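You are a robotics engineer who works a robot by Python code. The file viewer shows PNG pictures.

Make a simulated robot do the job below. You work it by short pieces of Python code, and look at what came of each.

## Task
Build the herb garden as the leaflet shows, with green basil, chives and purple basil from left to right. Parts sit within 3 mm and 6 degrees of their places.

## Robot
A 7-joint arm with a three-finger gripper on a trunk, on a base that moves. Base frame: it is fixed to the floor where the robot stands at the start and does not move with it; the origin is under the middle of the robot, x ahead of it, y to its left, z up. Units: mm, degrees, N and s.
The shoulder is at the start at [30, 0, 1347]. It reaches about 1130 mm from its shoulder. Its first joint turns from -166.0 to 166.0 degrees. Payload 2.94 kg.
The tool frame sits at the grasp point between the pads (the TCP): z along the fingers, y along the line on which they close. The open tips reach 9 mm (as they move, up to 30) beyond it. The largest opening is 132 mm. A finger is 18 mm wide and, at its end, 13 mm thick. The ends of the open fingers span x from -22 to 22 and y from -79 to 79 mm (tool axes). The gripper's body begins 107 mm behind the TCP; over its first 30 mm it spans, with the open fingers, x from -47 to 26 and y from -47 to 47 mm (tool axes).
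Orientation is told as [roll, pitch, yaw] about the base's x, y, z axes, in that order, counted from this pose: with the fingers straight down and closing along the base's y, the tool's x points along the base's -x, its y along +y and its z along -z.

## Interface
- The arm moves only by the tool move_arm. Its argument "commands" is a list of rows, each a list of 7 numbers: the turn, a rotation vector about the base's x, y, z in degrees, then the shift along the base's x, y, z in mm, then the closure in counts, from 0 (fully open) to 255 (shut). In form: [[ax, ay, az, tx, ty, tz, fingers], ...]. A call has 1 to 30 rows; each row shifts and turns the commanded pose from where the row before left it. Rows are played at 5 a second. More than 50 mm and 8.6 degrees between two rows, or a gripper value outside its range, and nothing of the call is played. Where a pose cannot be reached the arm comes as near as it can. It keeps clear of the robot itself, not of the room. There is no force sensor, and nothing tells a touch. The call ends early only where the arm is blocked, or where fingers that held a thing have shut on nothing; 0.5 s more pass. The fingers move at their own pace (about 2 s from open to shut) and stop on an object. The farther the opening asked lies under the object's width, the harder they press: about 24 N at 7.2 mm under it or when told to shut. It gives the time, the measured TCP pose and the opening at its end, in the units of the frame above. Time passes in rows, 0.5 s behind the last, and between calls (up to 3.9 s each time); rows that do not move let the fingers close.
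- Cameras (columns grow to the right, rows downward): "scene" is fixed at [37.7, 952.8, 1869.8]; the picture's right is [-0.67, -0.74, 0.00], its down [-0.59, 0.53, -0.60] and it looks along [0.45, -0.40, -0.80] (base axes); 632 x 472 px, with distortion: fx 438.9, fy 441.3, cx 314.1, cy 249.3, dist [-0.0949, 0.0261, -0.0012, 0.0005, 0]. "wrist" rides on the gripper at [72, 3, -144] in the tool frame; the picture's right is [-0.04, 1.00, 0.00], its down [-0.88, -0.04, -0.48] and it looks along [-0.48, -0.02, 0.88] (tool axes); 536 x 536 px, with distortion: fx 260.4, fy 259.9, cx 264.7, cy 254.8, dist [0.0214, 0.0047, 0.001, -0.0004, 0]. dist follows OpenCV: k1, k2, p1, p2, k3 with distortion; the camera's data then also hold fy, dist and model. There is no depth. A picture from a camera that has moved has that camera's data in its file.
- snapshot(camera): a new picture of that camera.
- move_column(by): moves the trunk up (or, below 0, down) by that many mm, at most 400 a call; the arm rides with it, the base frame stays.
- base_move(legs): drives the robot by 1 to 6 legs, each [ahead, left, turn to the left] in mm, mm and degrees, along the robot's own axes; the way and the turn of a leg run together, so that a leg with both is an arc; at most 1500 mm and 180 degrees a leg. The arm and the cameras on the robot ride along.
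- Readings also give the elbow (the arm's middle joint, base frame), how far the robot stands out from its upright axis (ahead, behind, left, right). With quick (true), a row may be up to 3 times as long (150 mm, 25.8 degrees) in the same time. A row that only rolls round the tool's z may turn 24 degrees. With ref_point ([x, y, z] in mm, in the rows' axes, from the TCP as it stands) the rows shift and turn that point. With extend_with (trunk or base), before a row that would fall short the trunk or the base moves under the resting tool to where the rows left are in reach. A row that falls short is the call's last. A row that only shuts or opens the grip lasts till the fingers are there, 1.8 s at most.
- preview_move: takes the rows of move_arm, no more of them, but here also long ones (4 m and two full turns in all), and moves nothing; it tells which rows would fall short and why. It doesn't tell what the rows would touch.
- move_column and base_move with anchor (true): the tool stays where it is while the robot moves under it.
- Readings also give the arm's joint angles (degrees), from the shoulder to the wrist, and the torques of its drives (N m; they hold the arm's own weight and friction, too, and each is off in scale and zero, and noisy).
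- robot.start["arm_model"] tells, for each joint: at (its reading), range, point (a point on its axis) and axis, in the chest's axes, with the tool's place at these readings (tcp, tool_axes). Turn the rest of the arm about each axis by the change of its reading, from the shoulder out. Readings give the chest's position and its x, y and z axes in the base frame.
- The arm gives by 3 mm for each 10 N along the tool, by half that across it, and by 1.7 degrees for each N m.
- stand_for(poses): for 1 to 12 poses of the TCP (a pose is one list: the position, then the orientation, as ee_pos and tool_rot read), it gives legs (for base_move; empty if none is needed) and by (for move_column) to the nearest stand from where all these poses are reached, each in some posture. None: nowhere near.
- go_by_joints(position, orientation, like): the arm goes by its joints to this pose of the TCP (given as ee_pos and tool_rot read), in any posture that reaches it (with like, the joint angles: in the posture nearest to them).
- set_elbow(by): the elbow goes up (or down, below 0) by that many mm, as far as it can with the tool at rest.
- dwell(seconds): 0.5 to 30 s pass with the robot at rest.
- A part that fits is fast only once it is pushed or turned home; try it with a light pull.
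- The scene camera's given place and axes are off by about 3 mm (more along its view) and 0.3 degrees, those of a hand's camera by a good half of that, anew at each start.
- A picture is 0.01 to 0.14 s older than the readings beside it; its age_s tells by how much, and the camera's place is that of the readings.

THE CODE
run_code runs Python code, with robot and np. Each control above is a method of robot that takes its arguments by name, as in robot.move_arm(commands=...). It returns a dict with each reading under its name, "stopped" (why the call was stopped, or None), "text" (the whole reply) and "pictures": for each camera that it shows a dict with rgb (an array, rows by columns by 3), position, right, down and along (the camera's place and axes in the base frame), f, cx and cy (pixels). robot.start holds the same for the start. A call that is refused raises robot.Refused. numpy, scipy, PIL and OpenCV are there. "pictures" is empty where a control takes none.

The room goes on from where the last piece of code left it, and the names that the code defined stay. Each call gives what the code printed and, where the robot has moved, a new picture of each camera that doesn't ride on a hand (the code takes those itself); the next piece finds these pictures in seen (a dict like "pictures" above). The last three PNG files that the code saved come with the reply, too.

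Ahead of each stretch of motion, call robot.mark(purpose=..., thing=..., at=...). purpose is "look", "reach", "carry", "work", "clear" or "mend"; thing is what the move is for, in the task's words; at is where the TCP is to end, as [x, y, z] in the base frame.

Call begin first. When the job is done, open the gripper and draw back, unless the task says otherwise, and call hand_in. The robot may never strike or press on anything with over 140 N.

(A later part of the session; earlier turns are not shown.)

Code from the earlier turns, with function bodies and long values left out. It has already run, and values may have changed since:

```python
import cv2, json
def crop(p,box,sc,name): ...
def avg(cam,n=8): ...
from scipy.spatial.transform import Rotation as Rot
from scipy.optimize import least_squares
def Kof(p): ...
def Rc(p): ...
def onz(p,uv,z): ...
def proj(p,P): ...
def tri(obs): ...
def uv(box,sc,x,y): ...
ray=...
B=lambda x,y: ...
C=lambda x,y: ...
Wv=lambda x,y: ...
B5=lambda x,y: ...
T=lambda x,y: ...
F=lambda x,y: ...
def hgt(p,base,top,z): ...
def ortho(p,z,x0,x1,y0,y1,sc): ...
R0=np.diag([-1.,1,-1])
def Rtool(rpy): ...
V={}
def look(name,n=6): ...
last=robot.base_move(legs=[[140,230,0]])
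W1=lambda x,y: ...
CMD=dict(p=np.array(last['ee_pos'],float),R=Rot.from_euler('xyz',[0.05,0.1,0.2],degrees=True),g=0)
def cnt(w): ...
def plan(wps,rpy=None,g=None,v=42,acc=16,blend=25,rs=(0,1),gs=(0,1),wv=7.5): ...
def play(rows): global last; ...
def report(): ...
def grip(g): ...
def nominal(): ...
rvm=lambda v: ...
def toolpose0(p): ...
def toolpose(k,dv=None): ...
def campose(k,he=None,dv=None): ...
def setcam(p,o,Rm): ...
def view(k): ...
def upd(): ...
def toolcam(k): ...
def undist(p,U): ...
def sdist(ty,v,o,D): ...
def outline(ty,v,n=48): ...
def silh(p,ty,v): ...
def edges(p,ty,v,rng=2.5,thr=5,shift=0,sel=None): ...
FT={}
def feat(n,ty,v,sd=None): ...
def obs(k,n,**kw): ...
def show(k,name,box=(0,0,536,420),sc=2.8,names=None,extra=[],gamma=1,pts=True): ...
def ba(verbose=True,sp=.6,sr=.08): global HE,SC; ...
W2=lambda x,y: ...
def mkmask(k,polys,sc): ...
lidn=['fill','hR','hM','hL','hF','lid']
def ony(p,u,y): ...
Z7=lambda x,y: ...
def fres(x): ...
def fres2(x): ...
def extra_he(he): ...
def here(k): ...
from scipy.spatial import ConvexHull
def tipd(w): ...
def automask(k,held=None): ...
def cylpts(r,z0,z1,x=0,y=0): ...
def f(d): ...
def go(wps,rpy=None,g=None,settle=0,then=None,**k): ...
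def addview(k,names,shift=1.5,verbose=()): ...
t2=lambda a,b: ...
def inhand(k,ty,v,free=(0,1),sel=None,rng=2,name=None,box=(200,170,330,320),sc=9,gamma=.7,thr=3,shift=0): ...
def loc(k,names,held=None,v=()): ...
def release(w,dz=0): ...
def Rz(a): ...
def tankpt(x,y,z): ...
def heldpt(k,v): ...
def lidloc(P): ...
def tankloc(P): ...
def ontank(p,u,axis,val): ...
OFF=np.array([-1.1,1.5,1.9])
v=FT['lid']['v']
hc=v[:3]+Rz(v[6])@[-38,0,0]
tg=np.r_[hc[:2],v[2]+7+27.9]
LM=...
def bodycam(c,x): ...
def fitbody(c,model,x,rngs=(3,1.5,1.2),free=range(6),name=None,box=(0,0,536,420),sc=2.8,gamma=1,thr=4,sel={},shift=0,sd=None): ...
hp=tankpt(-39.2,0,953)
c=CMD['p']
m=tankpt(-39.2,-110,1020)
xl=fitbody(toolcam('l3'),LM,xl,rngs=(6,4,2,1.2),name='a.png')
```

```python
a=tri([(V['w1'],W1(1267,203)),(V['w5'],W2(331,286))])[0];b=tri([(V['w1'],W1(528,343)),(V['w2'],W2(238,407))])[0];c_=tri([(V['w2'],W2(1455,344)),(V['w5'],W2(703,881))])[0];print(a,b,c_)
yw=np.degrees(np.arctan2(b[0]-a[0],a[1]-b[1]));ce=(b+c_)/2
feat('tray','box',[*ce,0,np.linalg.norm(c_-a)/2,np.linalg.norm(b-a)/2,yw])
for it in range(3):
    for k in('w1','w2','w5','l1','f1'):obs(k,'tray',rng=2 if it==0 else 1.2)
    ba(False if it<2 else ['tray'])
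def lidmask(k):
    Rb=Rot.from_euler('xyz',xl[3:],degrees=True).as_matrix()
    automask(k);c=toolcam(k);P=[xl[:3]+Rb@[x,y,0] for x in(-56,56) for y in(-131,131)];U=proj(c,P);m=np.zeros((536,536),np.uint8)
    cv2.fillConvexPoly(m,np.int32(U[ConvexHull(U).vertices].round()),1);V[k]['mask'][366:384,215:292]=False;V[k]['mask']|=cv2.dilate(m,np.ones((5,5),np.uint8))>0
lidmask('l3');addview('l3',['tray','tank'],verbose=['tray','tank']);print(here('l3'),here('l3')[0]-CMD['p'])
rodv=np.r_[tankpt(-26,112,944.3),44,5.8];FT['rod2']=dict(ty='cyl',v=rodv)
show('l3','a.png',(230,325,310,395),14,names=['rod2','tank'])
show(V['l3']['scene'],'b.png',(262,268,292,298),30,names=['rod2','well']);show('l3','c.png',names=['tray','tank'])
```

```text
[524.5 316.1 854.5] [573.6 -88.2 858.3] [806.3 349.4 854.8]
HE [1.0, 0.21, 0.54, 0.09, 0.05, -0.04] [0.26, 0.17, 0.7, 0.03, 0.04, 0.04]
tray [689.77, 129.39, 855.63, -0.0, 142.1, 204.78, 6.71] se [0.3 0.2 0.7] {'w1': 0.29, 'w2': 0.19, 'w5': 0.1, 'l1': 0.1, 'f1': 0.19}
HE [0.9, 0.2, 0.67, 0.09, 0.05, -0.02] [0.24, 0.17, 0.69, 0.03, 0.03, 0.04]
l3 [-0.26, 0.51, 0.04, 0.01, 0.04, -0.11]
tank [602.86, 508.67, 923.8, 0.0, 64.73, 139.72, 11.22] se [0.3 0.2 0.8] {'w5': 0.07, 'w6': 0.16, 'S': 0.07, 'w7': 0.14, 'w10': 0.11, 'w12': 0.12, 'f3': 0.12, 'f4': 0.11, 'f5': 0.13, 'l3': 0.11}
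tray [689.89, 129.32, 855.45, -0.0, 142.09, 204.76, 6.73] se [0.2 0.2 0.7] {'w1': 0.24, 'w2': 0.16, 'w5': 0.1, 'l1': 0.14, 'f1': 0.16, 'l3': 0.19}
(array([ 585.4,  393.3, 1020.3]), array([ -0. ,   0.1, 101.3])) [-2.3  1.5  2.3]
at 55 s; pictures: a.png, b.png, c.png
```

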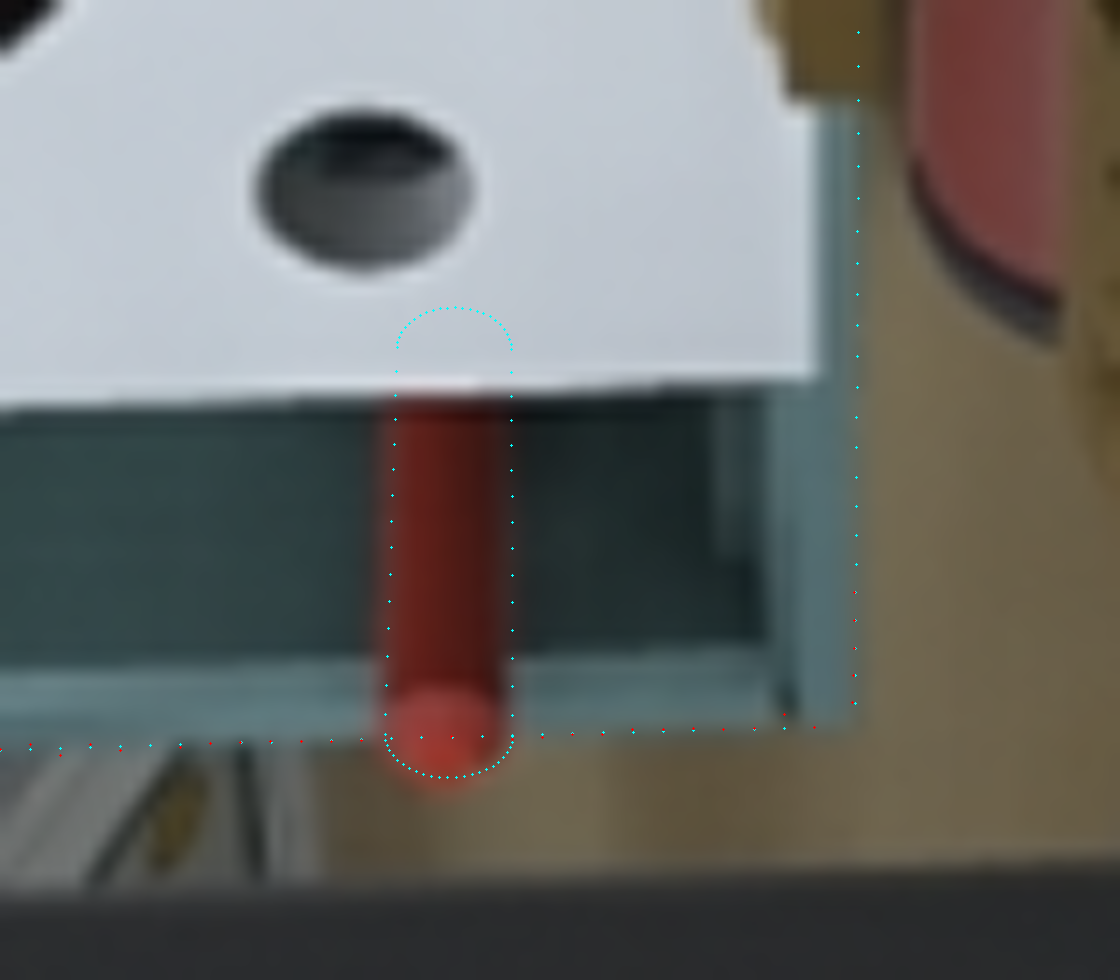

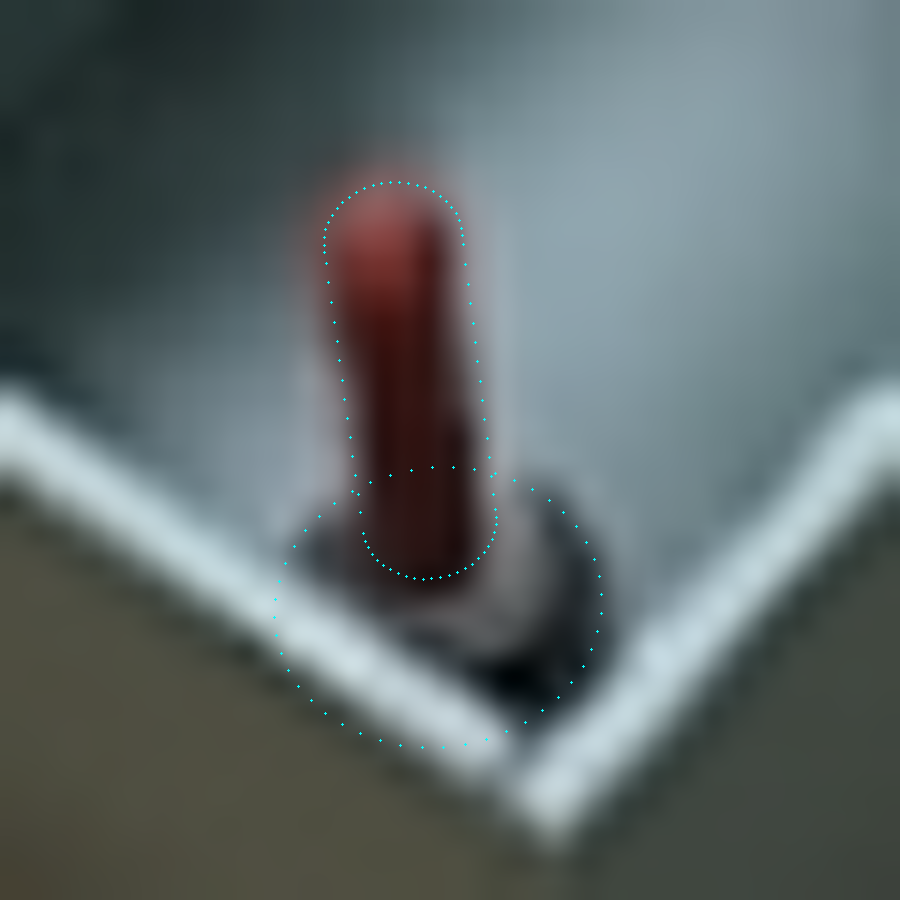

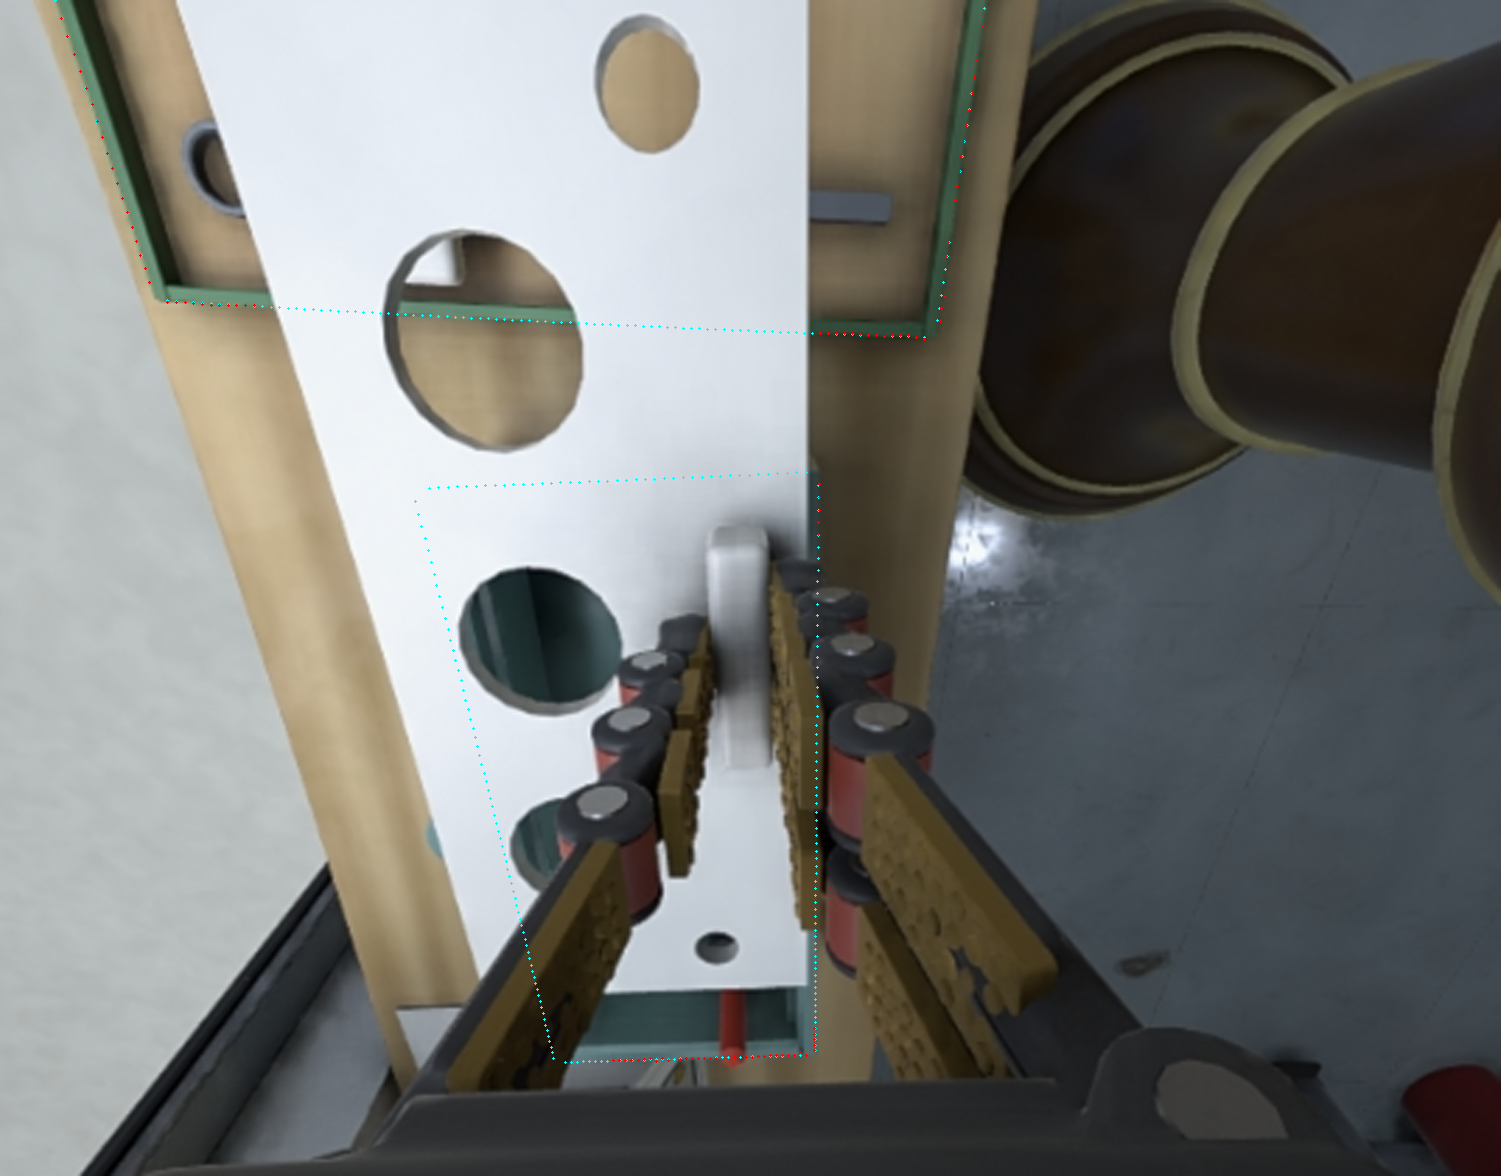

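```python
def liderr(k):
    t,Rm=toolpose(k);Rb=Rm@R0@Rot.from_euler('xyz',xl[3:],degrees=True).as_matrix();c=tankloc(heldpt(k,xl[:3]));e=Rot.from_matrix(Rz(-FT['tank']['v'][6])@Rb).as_euler('xyz',degrees=True)
    print('lid in tank frame',c.round(2).tolist(),e.round(2).tolist());return c,e
liderr('l3')
tg=tankpt(-39.3,-.25,995)-[-2.0,1.7,2.2]
go([tg+[0,0,23],tg],blend=25,v=25,acc=8,settle=2)
look('l4');upd();automask('l4');xl=fitbody(toolcam('l4'),LM,xl);lidmask('l4');addview('l4',['tank','sock','sockin']);print(here('l4')[0]-CMD['p']);liderr('l4')
show('l4','a.png',names=['tank','sock','sockin','rod2'])
sc=V['l4']['scene'];t,Rm=toolpose('l4');x0=np.r_[heldpt('l4',xl[:3]),0,0,11.2];print(x0)
fitbody(sc,LM,x0,rngs=(1.2,1),free=(0,1,5),name='b.png',box=(235,190,350,315),sc=9)
```

```text
lid in tank frame [-0.14, -109.58, 985.27] [-0.12, 0.15, 0.01]
t 57.1 cmd [566.4 499.1 992.8] ee-cmd [-2.5  2.3  3. ] rot [-0.1, 0.1, 101.3] w 13.9 g 255 tq [2.38, -26.03, -17.0, -7.83, 0.12, 0.17, -0.2]
body [0.37, -39.39, -35.17, -0.0, 0.19, -90.11] 268 0.2
HE [1.01, 0.19, 0.57, 0.08, 0.04, -0.03] [0.22, 0.16, 0.68, 0.03, 0.03, 0.04]
l4 [0.43, -0.32, -0.47, -0.0, 0.01, 0.03]
[-1.7  1.3  1.8]
lid in tank frame [0.47, -0.36, 959.48] [-0.17, 0.1, 0.03]
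[603.2 508.4 959.5   0.    0.   11.2]
body [603.5, 508.28, 959.48, 0.0, 0.0, 11.22] 370 0.17
at 57 s; pictures: scene, a.png, b.png
```

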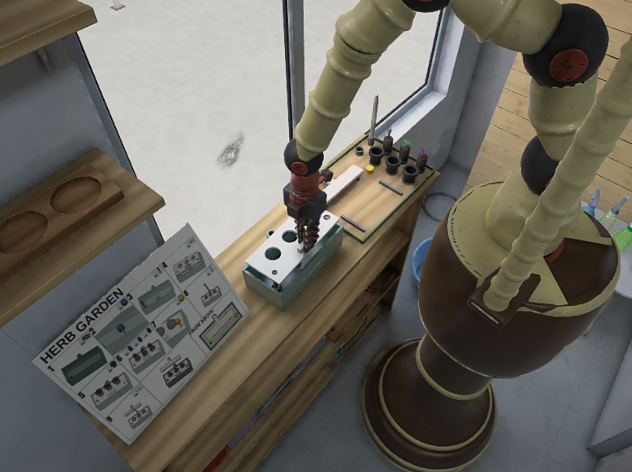

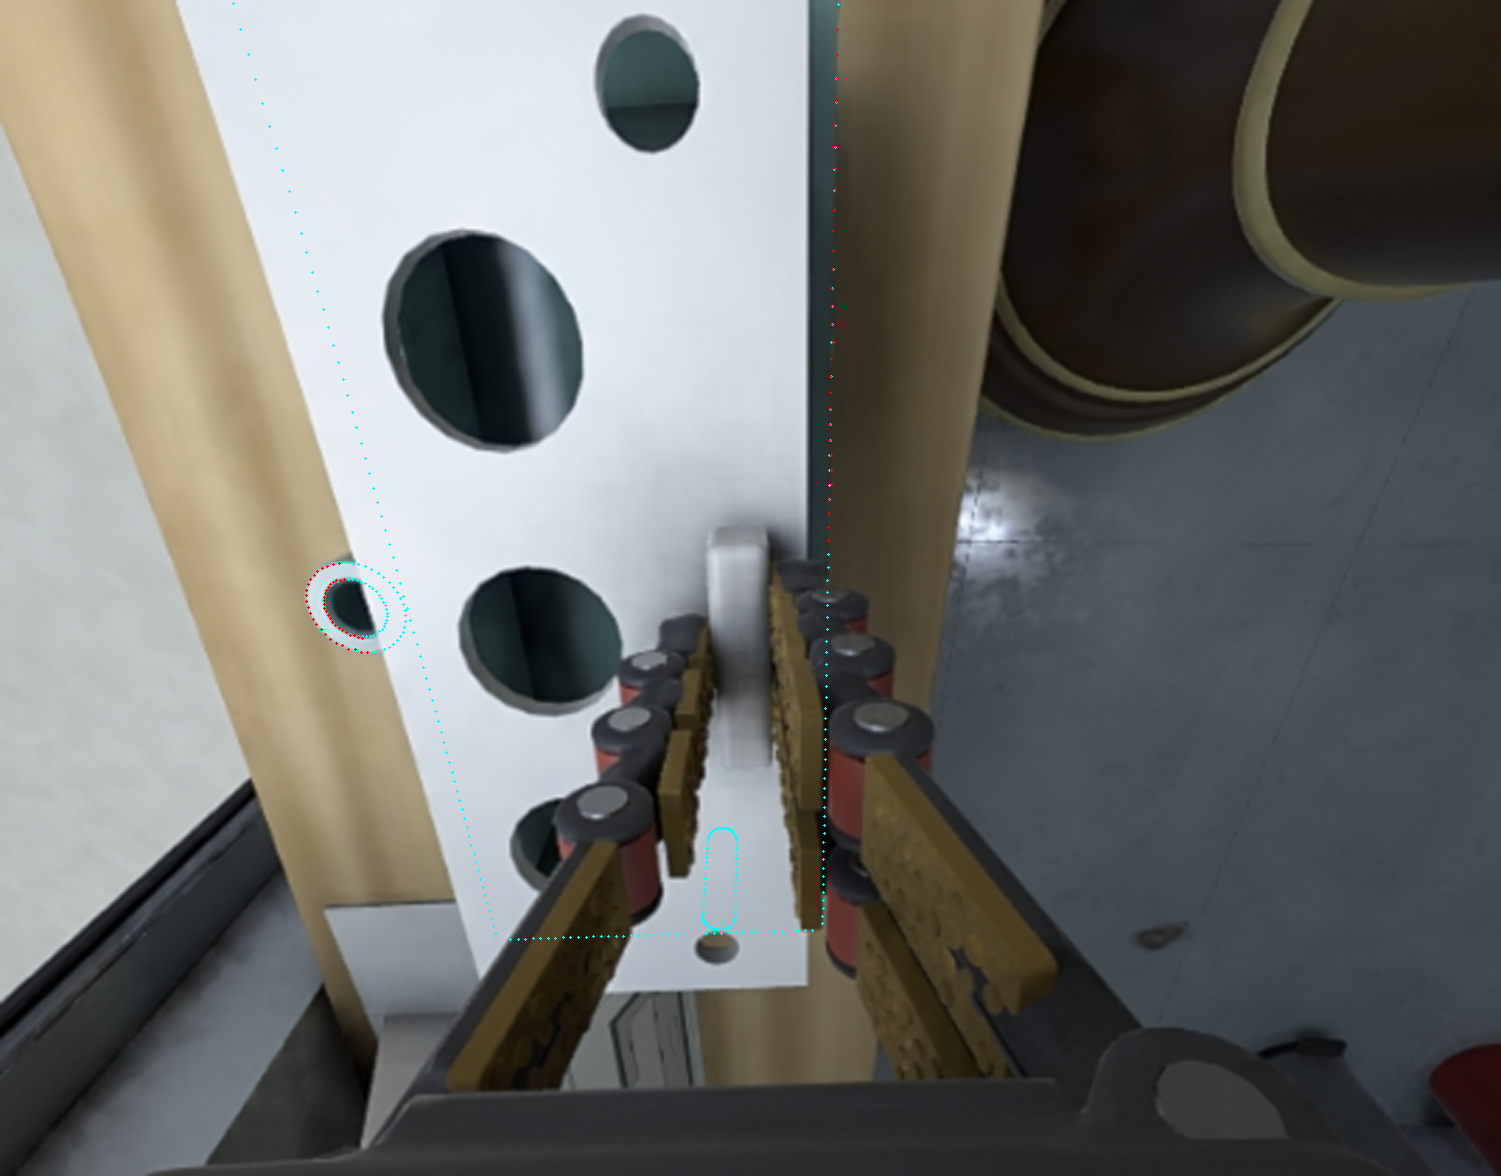

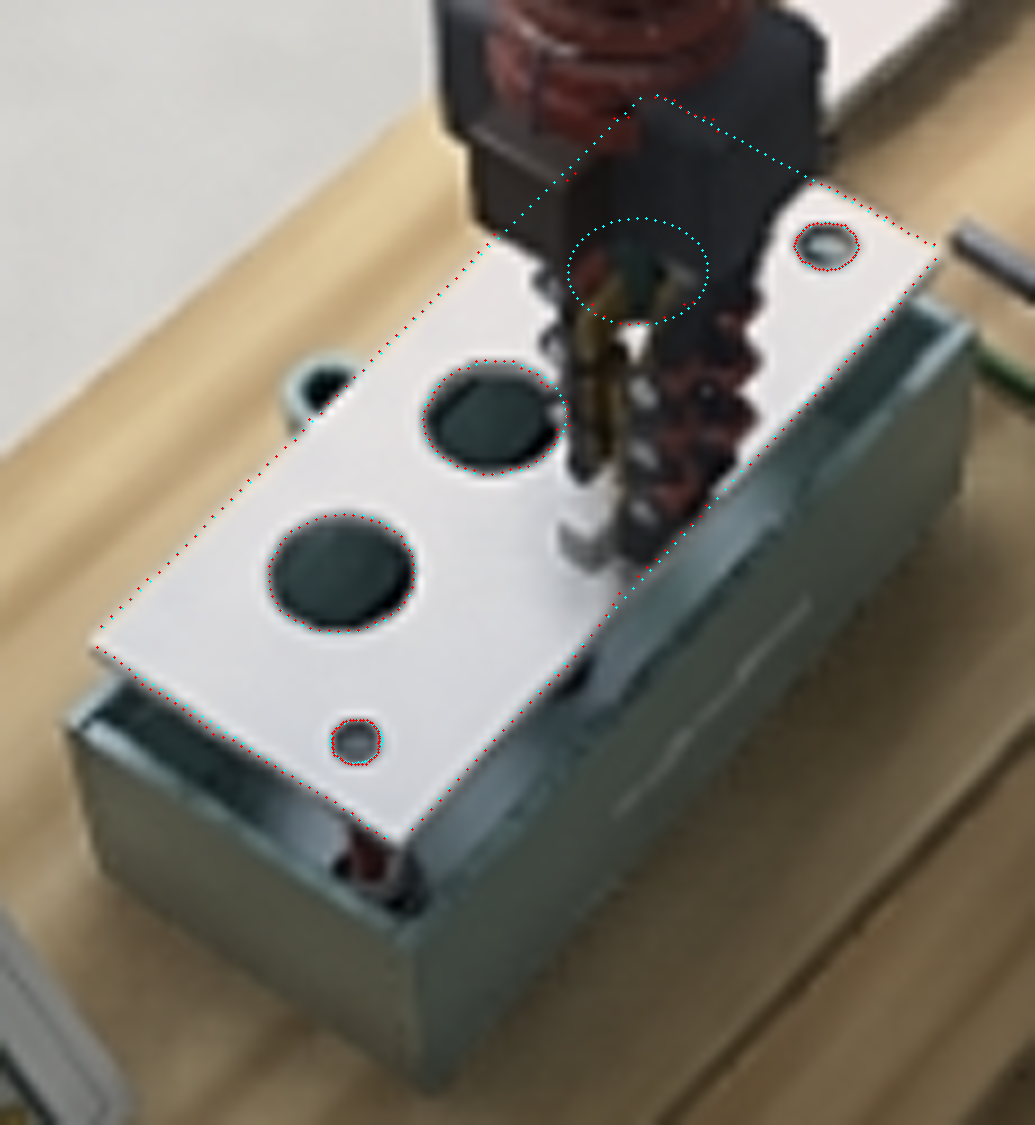

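```python
def lidcheck(k):
    global xl
    look(k);upd();automask(k);xl=fitbody(toolcam(k),LM,xl);lidmask(k);addview(k,['tank','sock','sockin']);print('off',here(k)[0]-CMD['p']);return liderr(k)
go([CMD['p']+[-.4,.3,-25]],v=6,acc=3,settle=1)
c,e=lidcheck('l5')
if np.abs(c[:2]).max()<1 and np.abs(e).max()<.5:
    d=-Rz(11.2)@np.r_[c[:2]*.6,0]
    go([CMD['p']+d+[0,0,916.8-c[2]]],v=4,acc=3,settle=1)
    c,e=lidcheck('l6');k='l6'
else:k='l5'
show(k,'a.png',names=['tank','sock','sockin','rod2']);crop(V[k]['scene'],(235,190,350,315),9,'b.png')
```

```text
t 58.8 cmd [566.  499.4 967.8] ee-cmd [-1.3  3.   3. ] rot [-0.1, 0.2, 101.3] w 13.9 g 255 tq [1.92, -28.28, -16.6, -7.61, 0.28, -0.18, -0.3]
body [0.3, -39.34, -35.04, -0.01, 0.18, -90.1] 257 0.2
HE [0.99, 0.18, 0.64, 0.08, 0.03, -0.03] [0.21, 0.16, 0.67, 0.03, 0.03, 0.04]
l5 [-0.32, 0.31, -0.46, 0.03, 0.03, -0.03]
off [-1.8  2.3  2.1]
lid in tank frame [0.04, 0.91, 934.92] [-0.16, 0.14, -0.05]
t 60.5 cmd [566.  498.8 949.7] ee-cmd [-2.8  2.6  4.8] rot [-0.1, 0.1, 101.3] w 13.9 g 255 tq [1.28, -28.09, -15.73, -7.74, -0.15, -0.06, 0.3]
body [0.35, -39.46, -35.49, 0.23, 0.28, -90.02] 254 0.2
HE [1.03, 0.15, 0.58, 0.08, 0.04, -0.04] [0.2, 0.16, 0.67, 0.03, 0.03, 0.04]
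l6 [0.67, 0.01, -0.04, -0.04, 0.01, 0.06]
off [-1.5  2.2  4.3]
lid in tank frame [0.58, 0.34, 918.52] [0.06, 0.2, 0.12]
at 60 s; pictures: scene, a.png, b.png
```

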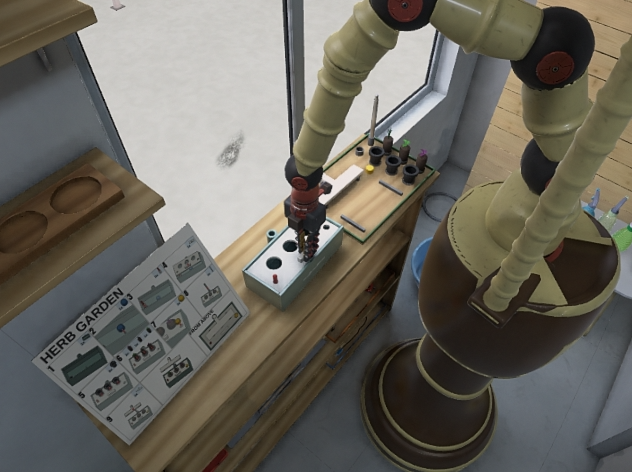

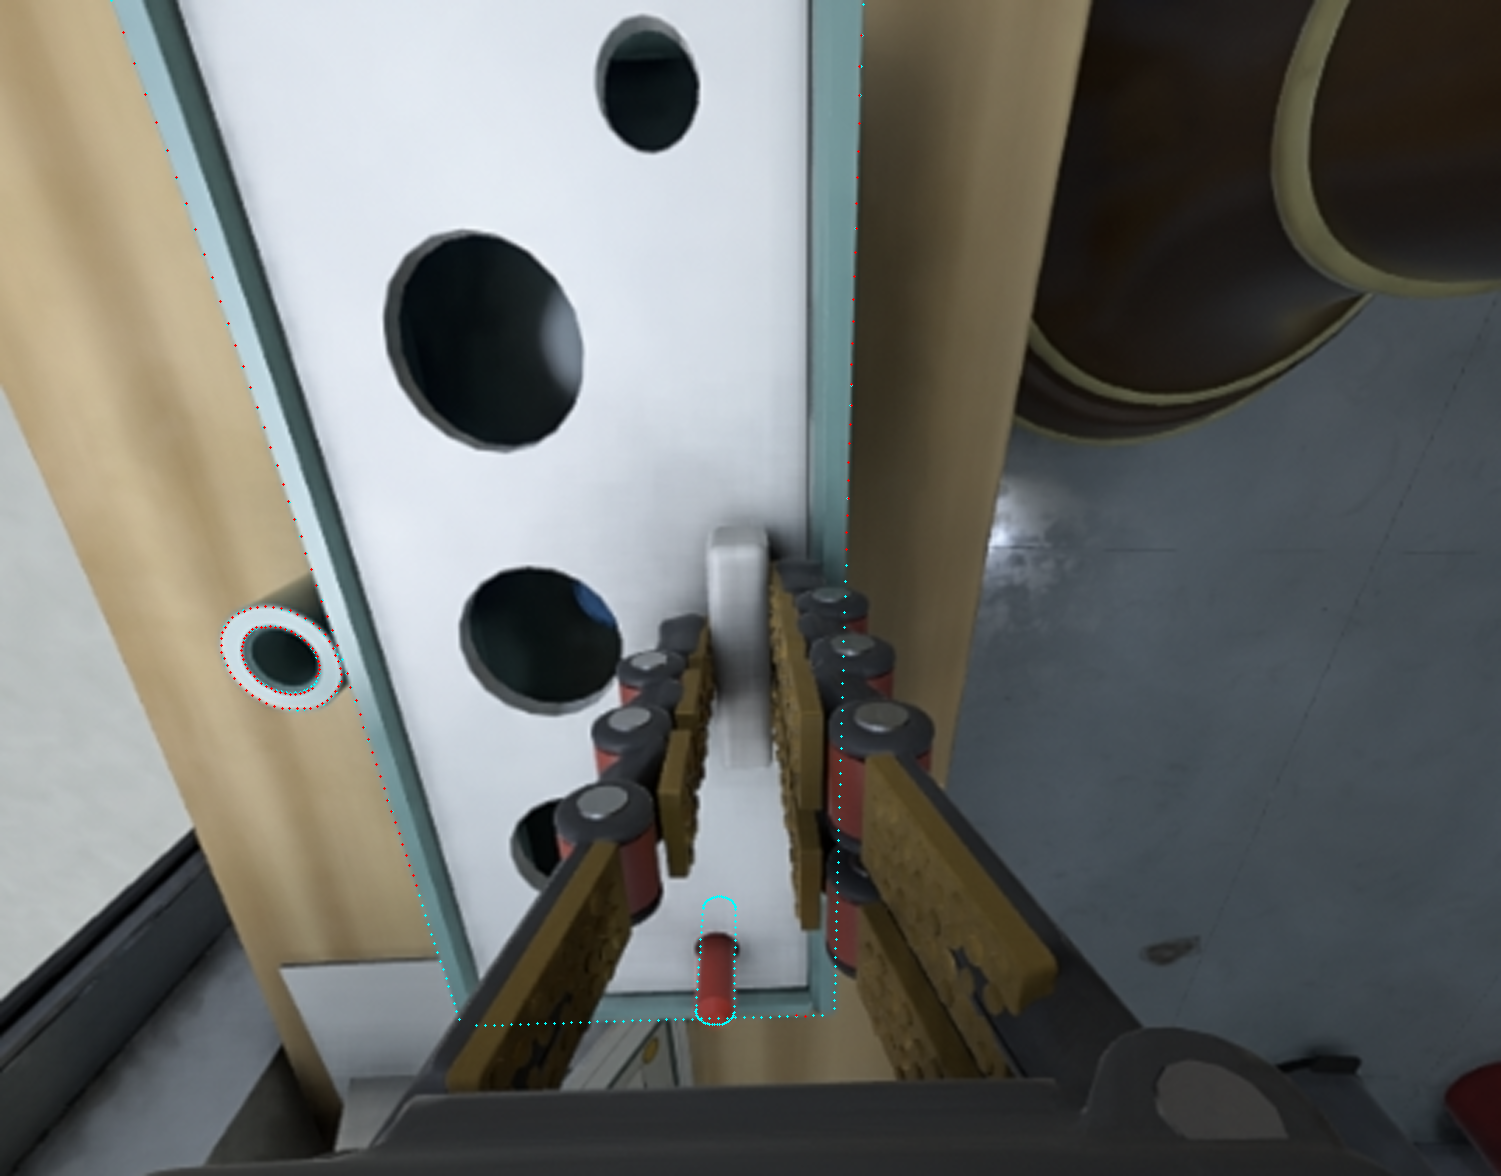

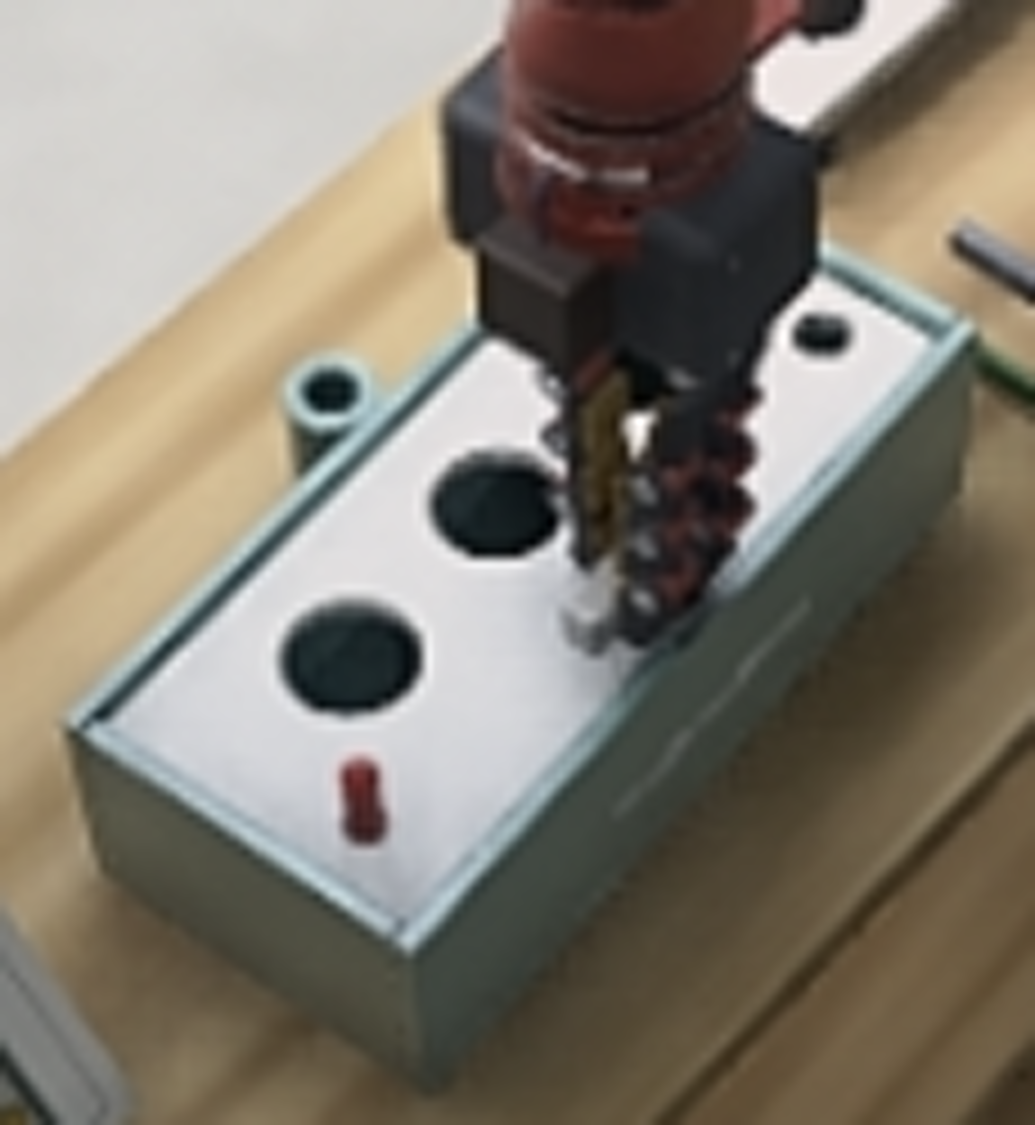

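```python
tc=toolcam('w3')
def onx(p,u,x):
    o,d=ray(p,u);return o+d*(x-o[0])/d[0]
print('finger outer',[onx(tc,W2(*u),-21)-[0,24.15,-29] for u in[(900,570),(955,602),(995,652),(1058,718)]])
robot.mark(purpose='clear',thing='lid',at=[565,501,1000])
release(21,2.5)
v=FT['pot3']['v'];TY=FT['tank']['v'][6];RY=6.75
robot.mark(purpose='reach',thing='pot',at=[v[0],v[1],945])
c=CMD['p'];OFF=np.array([-1.8,1.5,2.4])
go([[c[0],c[1],1005],np.r_[v[:2]-OFF[:2],1005],np.r_[v[:2]-OFF[:2],942]],[0,0,RY+30],g=cnt(63),rs=(.1,.85),gs=(.15,.6),blend=[25,32],settle=2)
trayn=['pot1','pot2','pot3','yel','fhold','tray']
off=loc('p1',trayn,v=['pot3'])
show('p1','a.png',names=trayn,gamma=.8)
```

```text
finger outer [array([-21. ,  12.9,   9.4]), array([-21. ,  19.7,  31.8]), array([-21. ,  20.1,  57.1]), array([-21. ,  21.8,  80.8])]
t 61.3 cmd [566.  498.8 952.2] ee-cmd [-1.4  1.   3.6] rot [-0.1, 0.1, 101.3] w 21.3 g 214 tq [1.49, -26.78, -16.18, -7.41, 0.34, 0.07, -0.22]
t 66.0 cmd [606.4  11.6 942. ] ee-cmd [-1.6  1.1  3.1] rot [0.0, 0.0, 36.8] w 63.1 g 133 tq [1.46, -28.54, -15.41, -6.85, 0.33, -0.14, -0.19]
HE [1.05, 0.17, 0.56, 0.08, 0.03, -0.04] [0.2, 0.15, 0.67, 0.03, 0.03, 0.04]
p1 [-0.55, 0.42, -0.2, 0.06, 0.01, -0.05]
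pot3 [604.76, 13.18, 894.46, 11.13, 25.91] se [0.2 0.2 0.7] {'w1': 0.26, 'w2': 0.11, 'w3': 0.12, 'S': 0.11, 'f1': 0.16, 'p1': 0.18}
p1 true [604.35, 12.94, 944.03] [0.05, -0.01, 36.74] off [-2.   1.3  2. ]
at 66 s; pictures: scene, a.png
```

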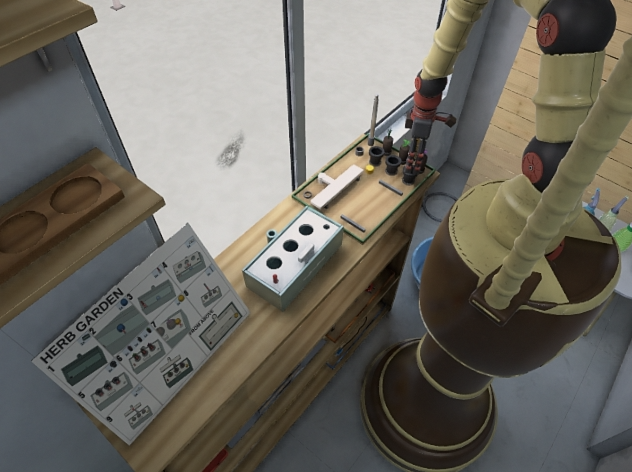

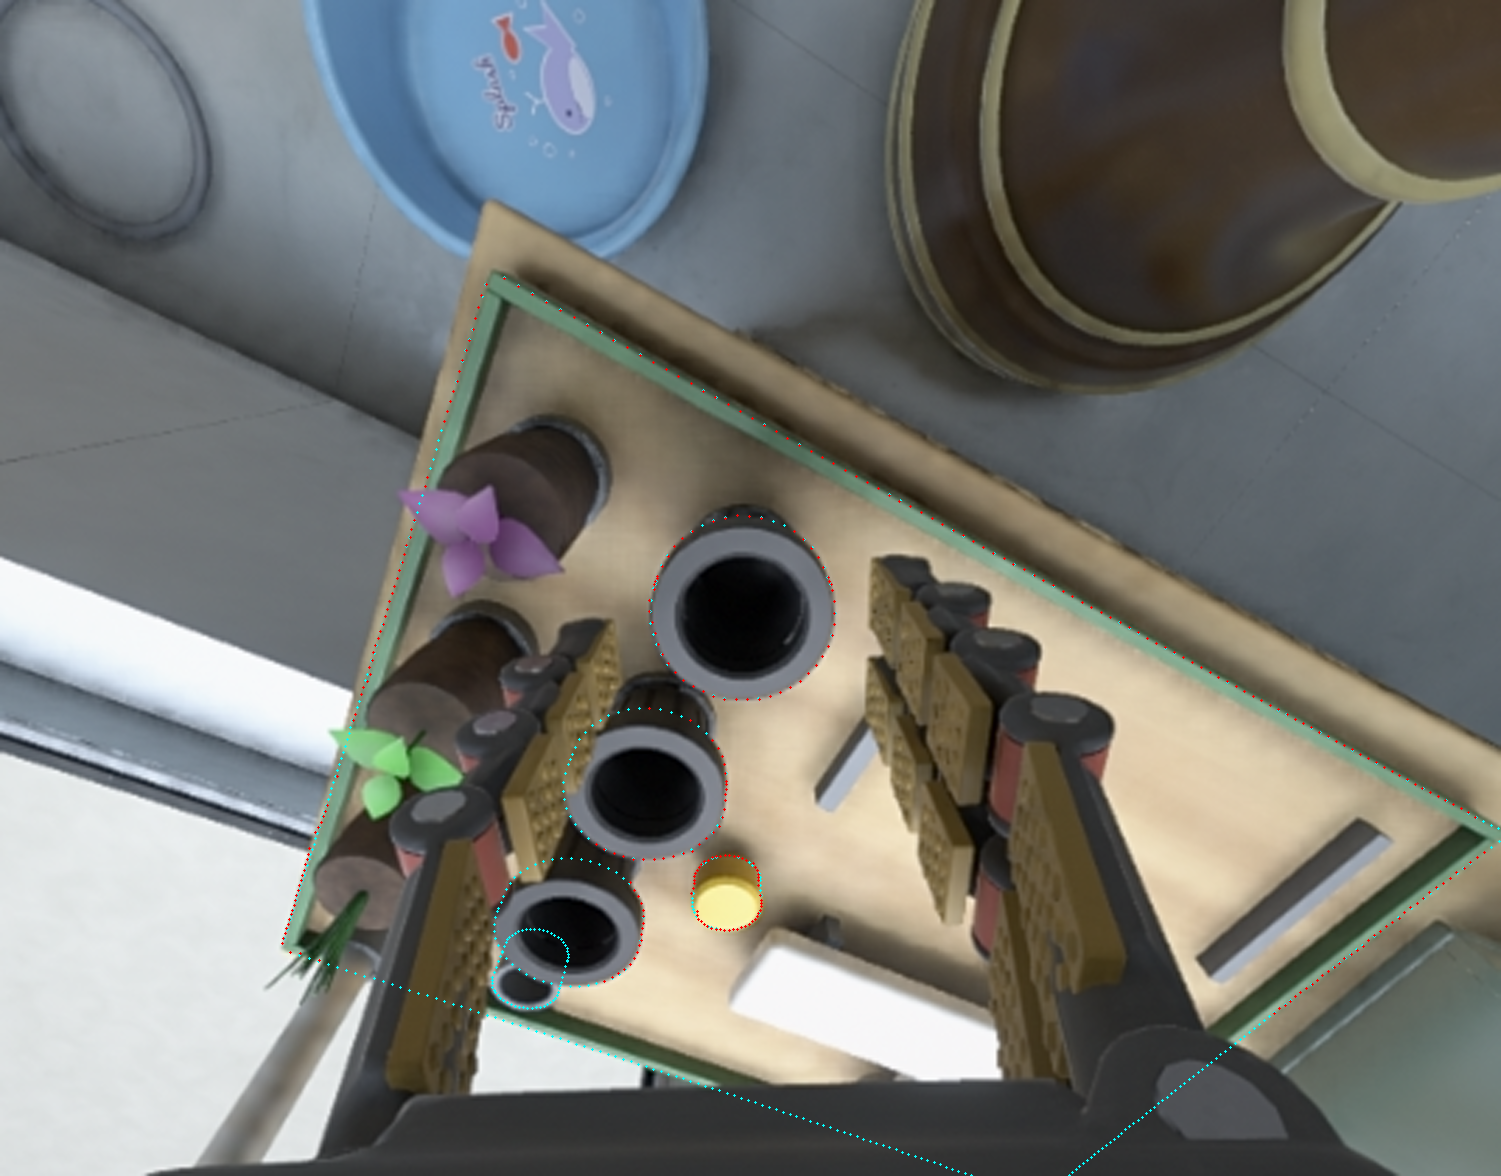

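```python
v=FT['pot3']['v'];tg=np.r_[v[:2],914.5]
robot.mark(purpose='reach',thing='pot',at=tg.tolist())
go([tg-[-1.8,1.4,2.2]],v=14,acc=8,settle=1,then=cnt(42))
potm=cylpts(27,-32,-19)+cylpts(20,-70,-30)
off=loc('p2',['pot1','pot2','yel','tray'],potm);print(tg)
ih=inhand('p2','cyl',[0,0,v[2]-here('p2')[0][2],11.1,25.93],name='b.png',box=(190,160,340,320),sc=8)
assert 49<last['width']<54
for n,(ty,m) in LM.items():
    if ty=='hole':feat('T'+n,ty,[*tankpt(m[0]+.3,m[1]+.2,918.4),0,m[4]],[50,50,2,1e-3,1])
h=tankpt(14.3,-70,983)
robot.mark(purpose='carry',thing='pot',at=[h[0],h[1],950])
c=CMD['p'];OFFT=np.array([-1.5,1.8,2.1])
go([[c[0],c[1],1030],np.r_[(h-OFFT)[:2],1030],h-OFFT],[0,0,TY+30],rs=(.2,.8),blend=[50,25],acc=10,settle=2)
TN=['tank','sock','sockin','Tfill','ThM','ThL']
off=loc('p3',TN,potm,v=TN)
ih=inhand('p3','cyl',ih);print(tankloc(heldpt('p3',[ih[0],ih[1],-68])))
show('p3','a.png',names=TN+['ThR'],gamma=.8)
```

```text
t 67.9 cmd [606.6  11.8 912.3] ee-cmd [-2.8  1.4  2.5] rot [0.1, 0.0, 36.8] w 51.1 g 174 tq [1.43, -28.47, -15.4, -5.61, 0.35, 0.02, -0.07]
HE [1.02, 0.17, 0.58, 0.08, 0.03, -0.03] [0.19, 0.15, 0.67, 0.03, 0.03, 0.04]
p2 [0.32, 0.1, 0.12, -0.02, 0.0, -0.02]
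p2 true [604.33, 13.44, 914.52] [0.12, 0.06, 36.7] off [-2.2  1.7  2.2]
[604.8  13.2 914.5]
inhand [0.26, 0.23, -20.06, 11.1, 25.93] 50 0.15
t 72.7 cmd [631.9 441.  980.9] ee-cmd [-2.3  3.1  2.2] rot [0.0, 0.1, 41.3] w 51.1 g 174 tq [1.74, -28.02, -16.62, -7.98, 0.35, -0.09, -0.19]
HE [1.03, 0.17, 0.59, 0.08, 0.03, -0.03] [0.19, 0.15, 0.67, 0.03, 0.03, 0.04]
p3 [-0.29, 0.11, 0.42, 0.03, 0.0, -0.04]
Tfill [600.0, 393.19, 918.46, -0.0, 9.53] se [0.3 0.2 2. ] {'p3': 0.1}
ThL [603.42, 579.94, 918.38, -0.0, 20.96] se [0.6 1.8 2. ] {'p3': 0.06}
sock [681.44, 524.23, 923.73, 0.0, 14.58] se [0.3 0.2 0.7] {'w5': 0.18, 'w6': 0.16, 'S': 0.14, 'w7': 0.19, 'f3': 0.3, 'f4': 0.24, 'f5': 0.16, 'l4': 0.13, 'l5': 0.15, 'l6': 0.15, 'p3': 0.19}
sockin [681.97, 524.61, 923.21, -0.0, 9.41] se [0.3 0.2 0.7] {'w5': 0.14, 'w6': 0.12, 'S': 0.2, 'w7': 0.07, 'f3': 0.22, 'f4': 0.34, 'l4': 0.12, 'l5': 0.13, 'l6': 0.19, 'p3': 0.11}
tank [602.73, 508.65, 924.01, 0.0, 64.73, 139.69, 11.23] se [0.2 0.2 0.7] {'w5': 0.08, 'w6': 0.15, 'S': 0.07, 'w7': 0.13, 'w10': 0.11, 'w12': 0.12, 'f3': 0.13, 'f4': 0.12, 'f5': 0.14, 'l3': 0.11, 'l4': 0.21, 'l5': 0.15, 'l6': 0.1, 'p3': 0.1}
p3 true [629.3, 443.61, 983.66] [0.02, 0.13, 41.24] off [-2.6  2.6  2.8]
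inhand [0.19, 0.18, -20.06, 11.1, 25.93] 47 0.31
[ 13.3 -68.8 915.7]
at 73 s; pictures: scene, b.png, a.png
```

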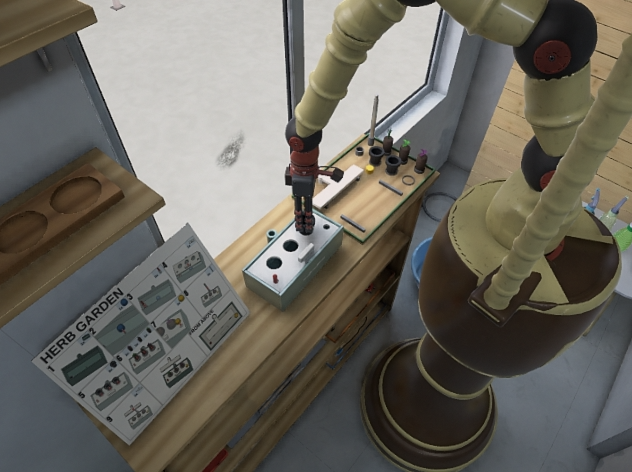

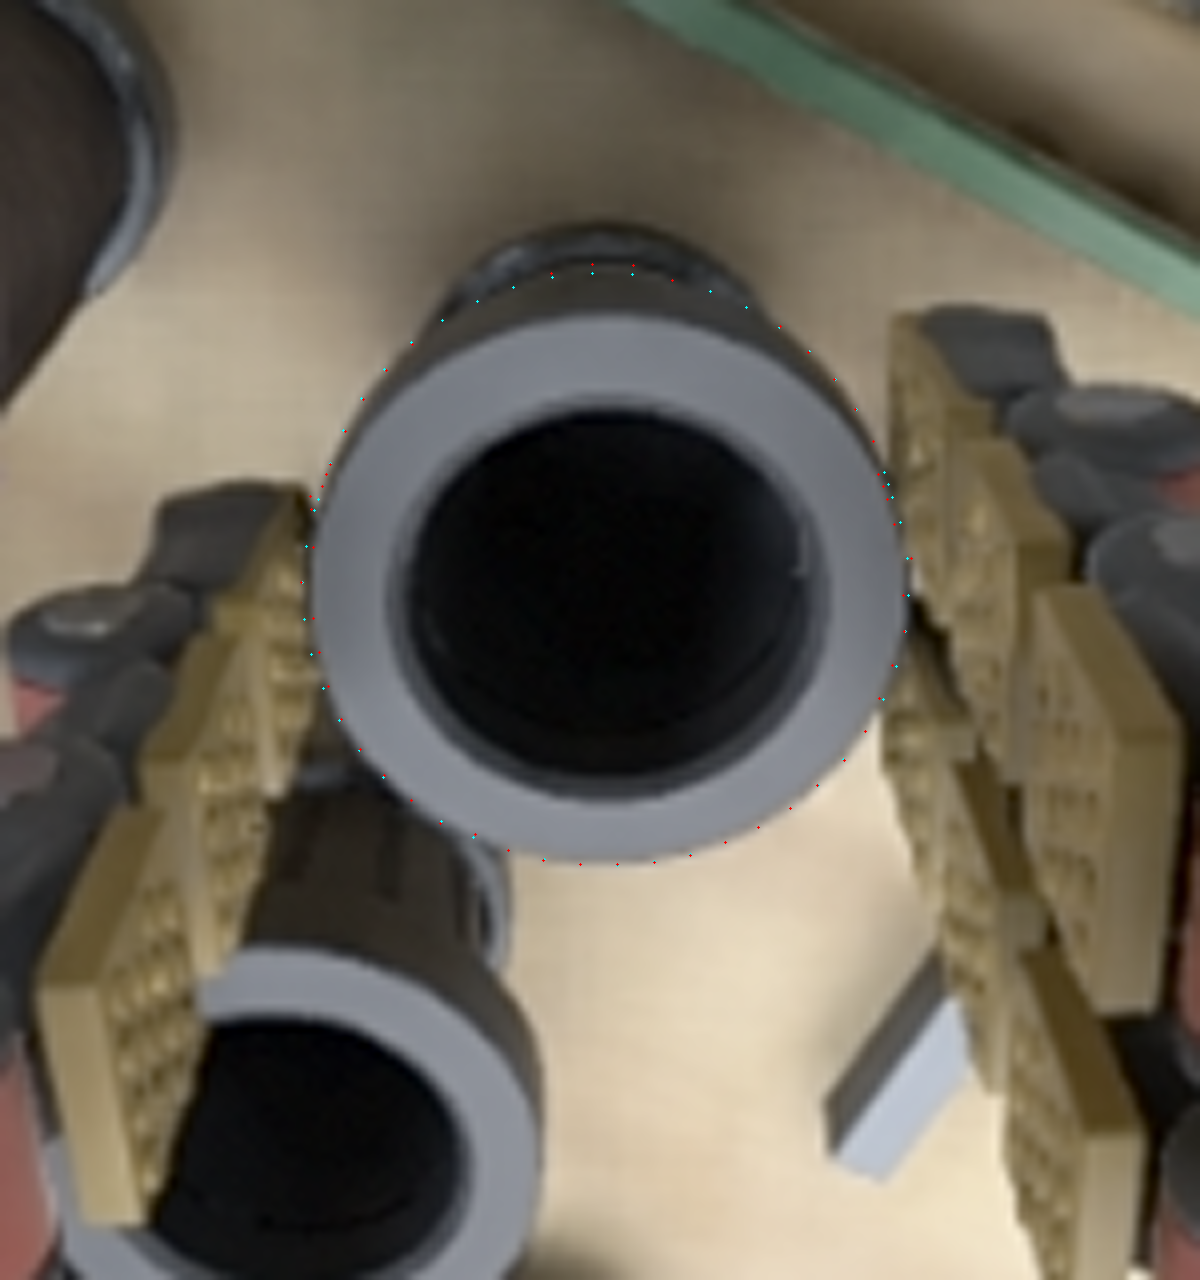

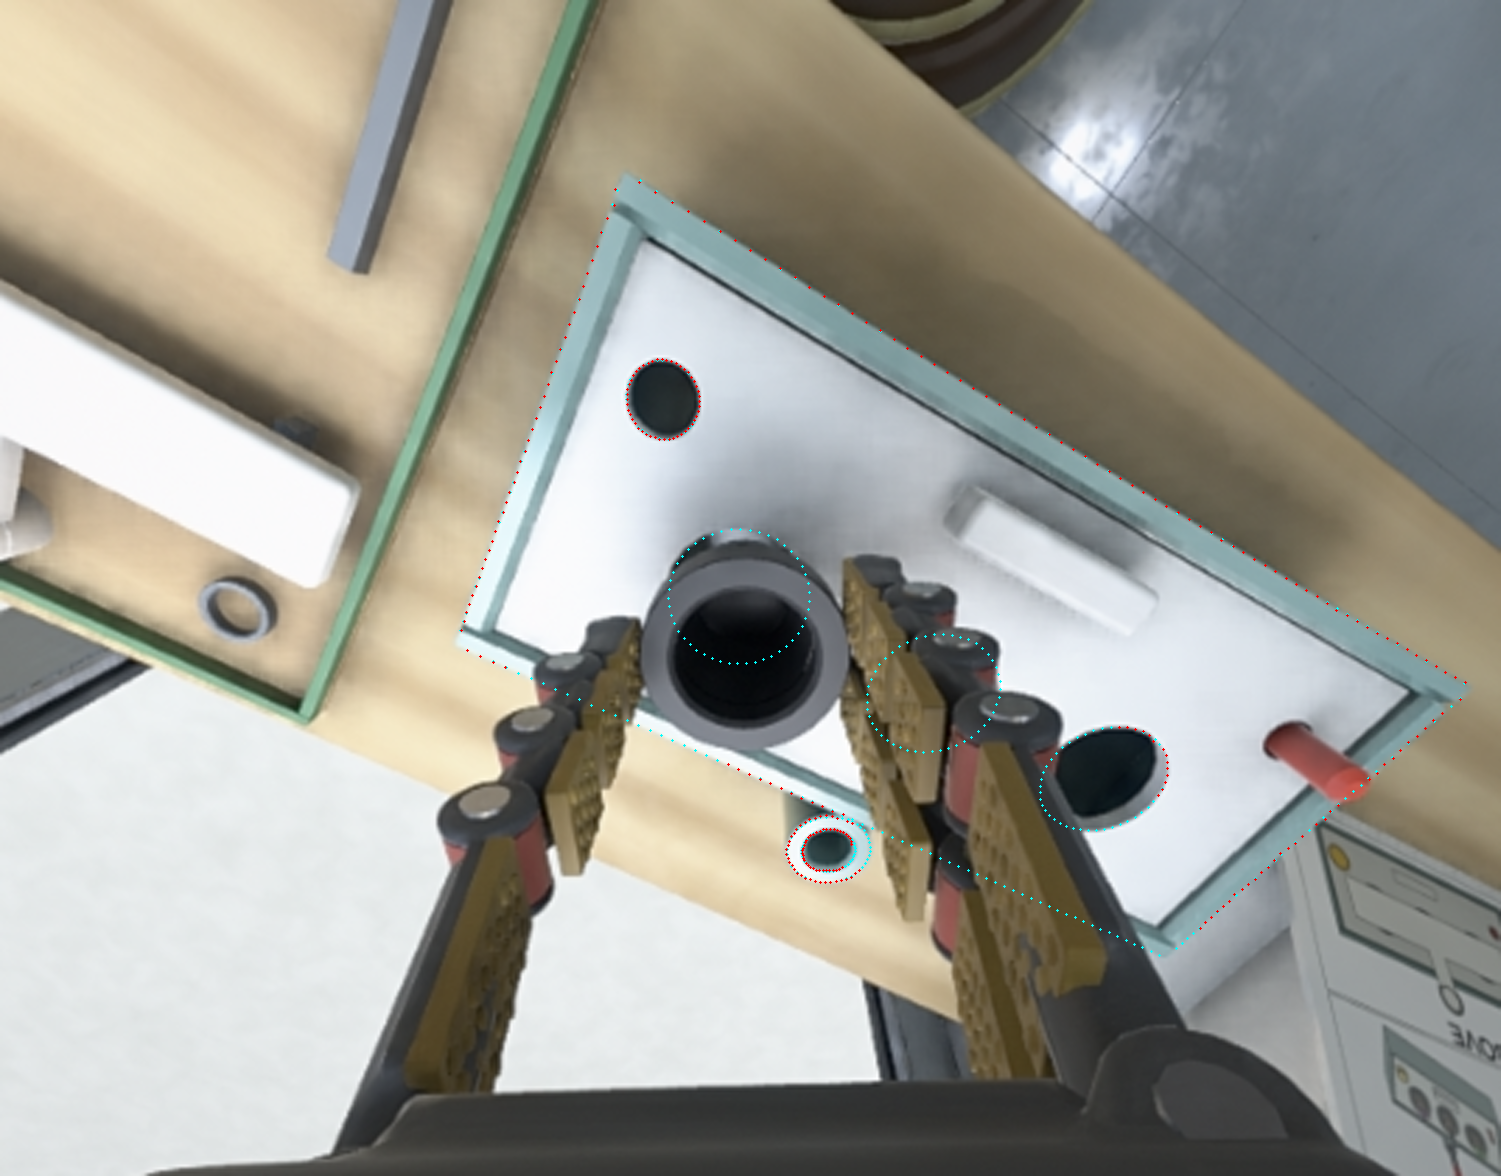

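```python
print(tankloc(FT['Tfill']['v'][:3]),tankloc(FT['ThL']['v'][:3]))
LO=np.array([.6,-.4])
def errto(k,x,y,v): return tankpt(x,y,0)[:2]-heldpt(k,v)[:2]
e=errto('p3',14+LO[0],-70+LO[1],[ih[0],ih[1],-60])*.75;print(e)
c=CMD['p']
go([c+[*e,-2],np.r_[c[:2]+e,949.0-2.2]],v=7,acc=3,blend=1,settle=1)
off=loc('p4',TN,potm)
ih=inhand('p4','cyl',ih,free=(1,2));print(tankloc(heldpt('p4',ih[:3])))
show('p4','a.png',names=TN+['ThR'],gamma=.8)
```

```text
[ -25.2 -112.7  918.5] [ 14.6  69.8 918.4]
[ 1.2 -1. ]
t 74.7 cmd [633.  440.  946.8] ee-cmd [-2.2  2.2  4.3] rot [0.0, 0.1, 41.2] w 51.1 g 174 tq [2.06, -29.35, -15.33, -6.5, 0.53, -0.09, -0.22]
HE [1.03, 0.15, 0.61, 0.07, 0.03, -0.03] [0.19, 0.15, 0.64, 0.02, 0.03, 0.04]
p4 [-0.13, -0.38, 0.16, 0.04, 0.04, -0.02]
p4 true [630.5, 441.77, 950.85] [0.04, 0.14, 41.2] off [-2.5  1.8  4.1]
inhand [0.19, 0.45, -20.11, 11.1, 25.93] 50 0.2
[ 14.1 -70.5 930.7]
at 75 s; pictures: scene, a.png
```

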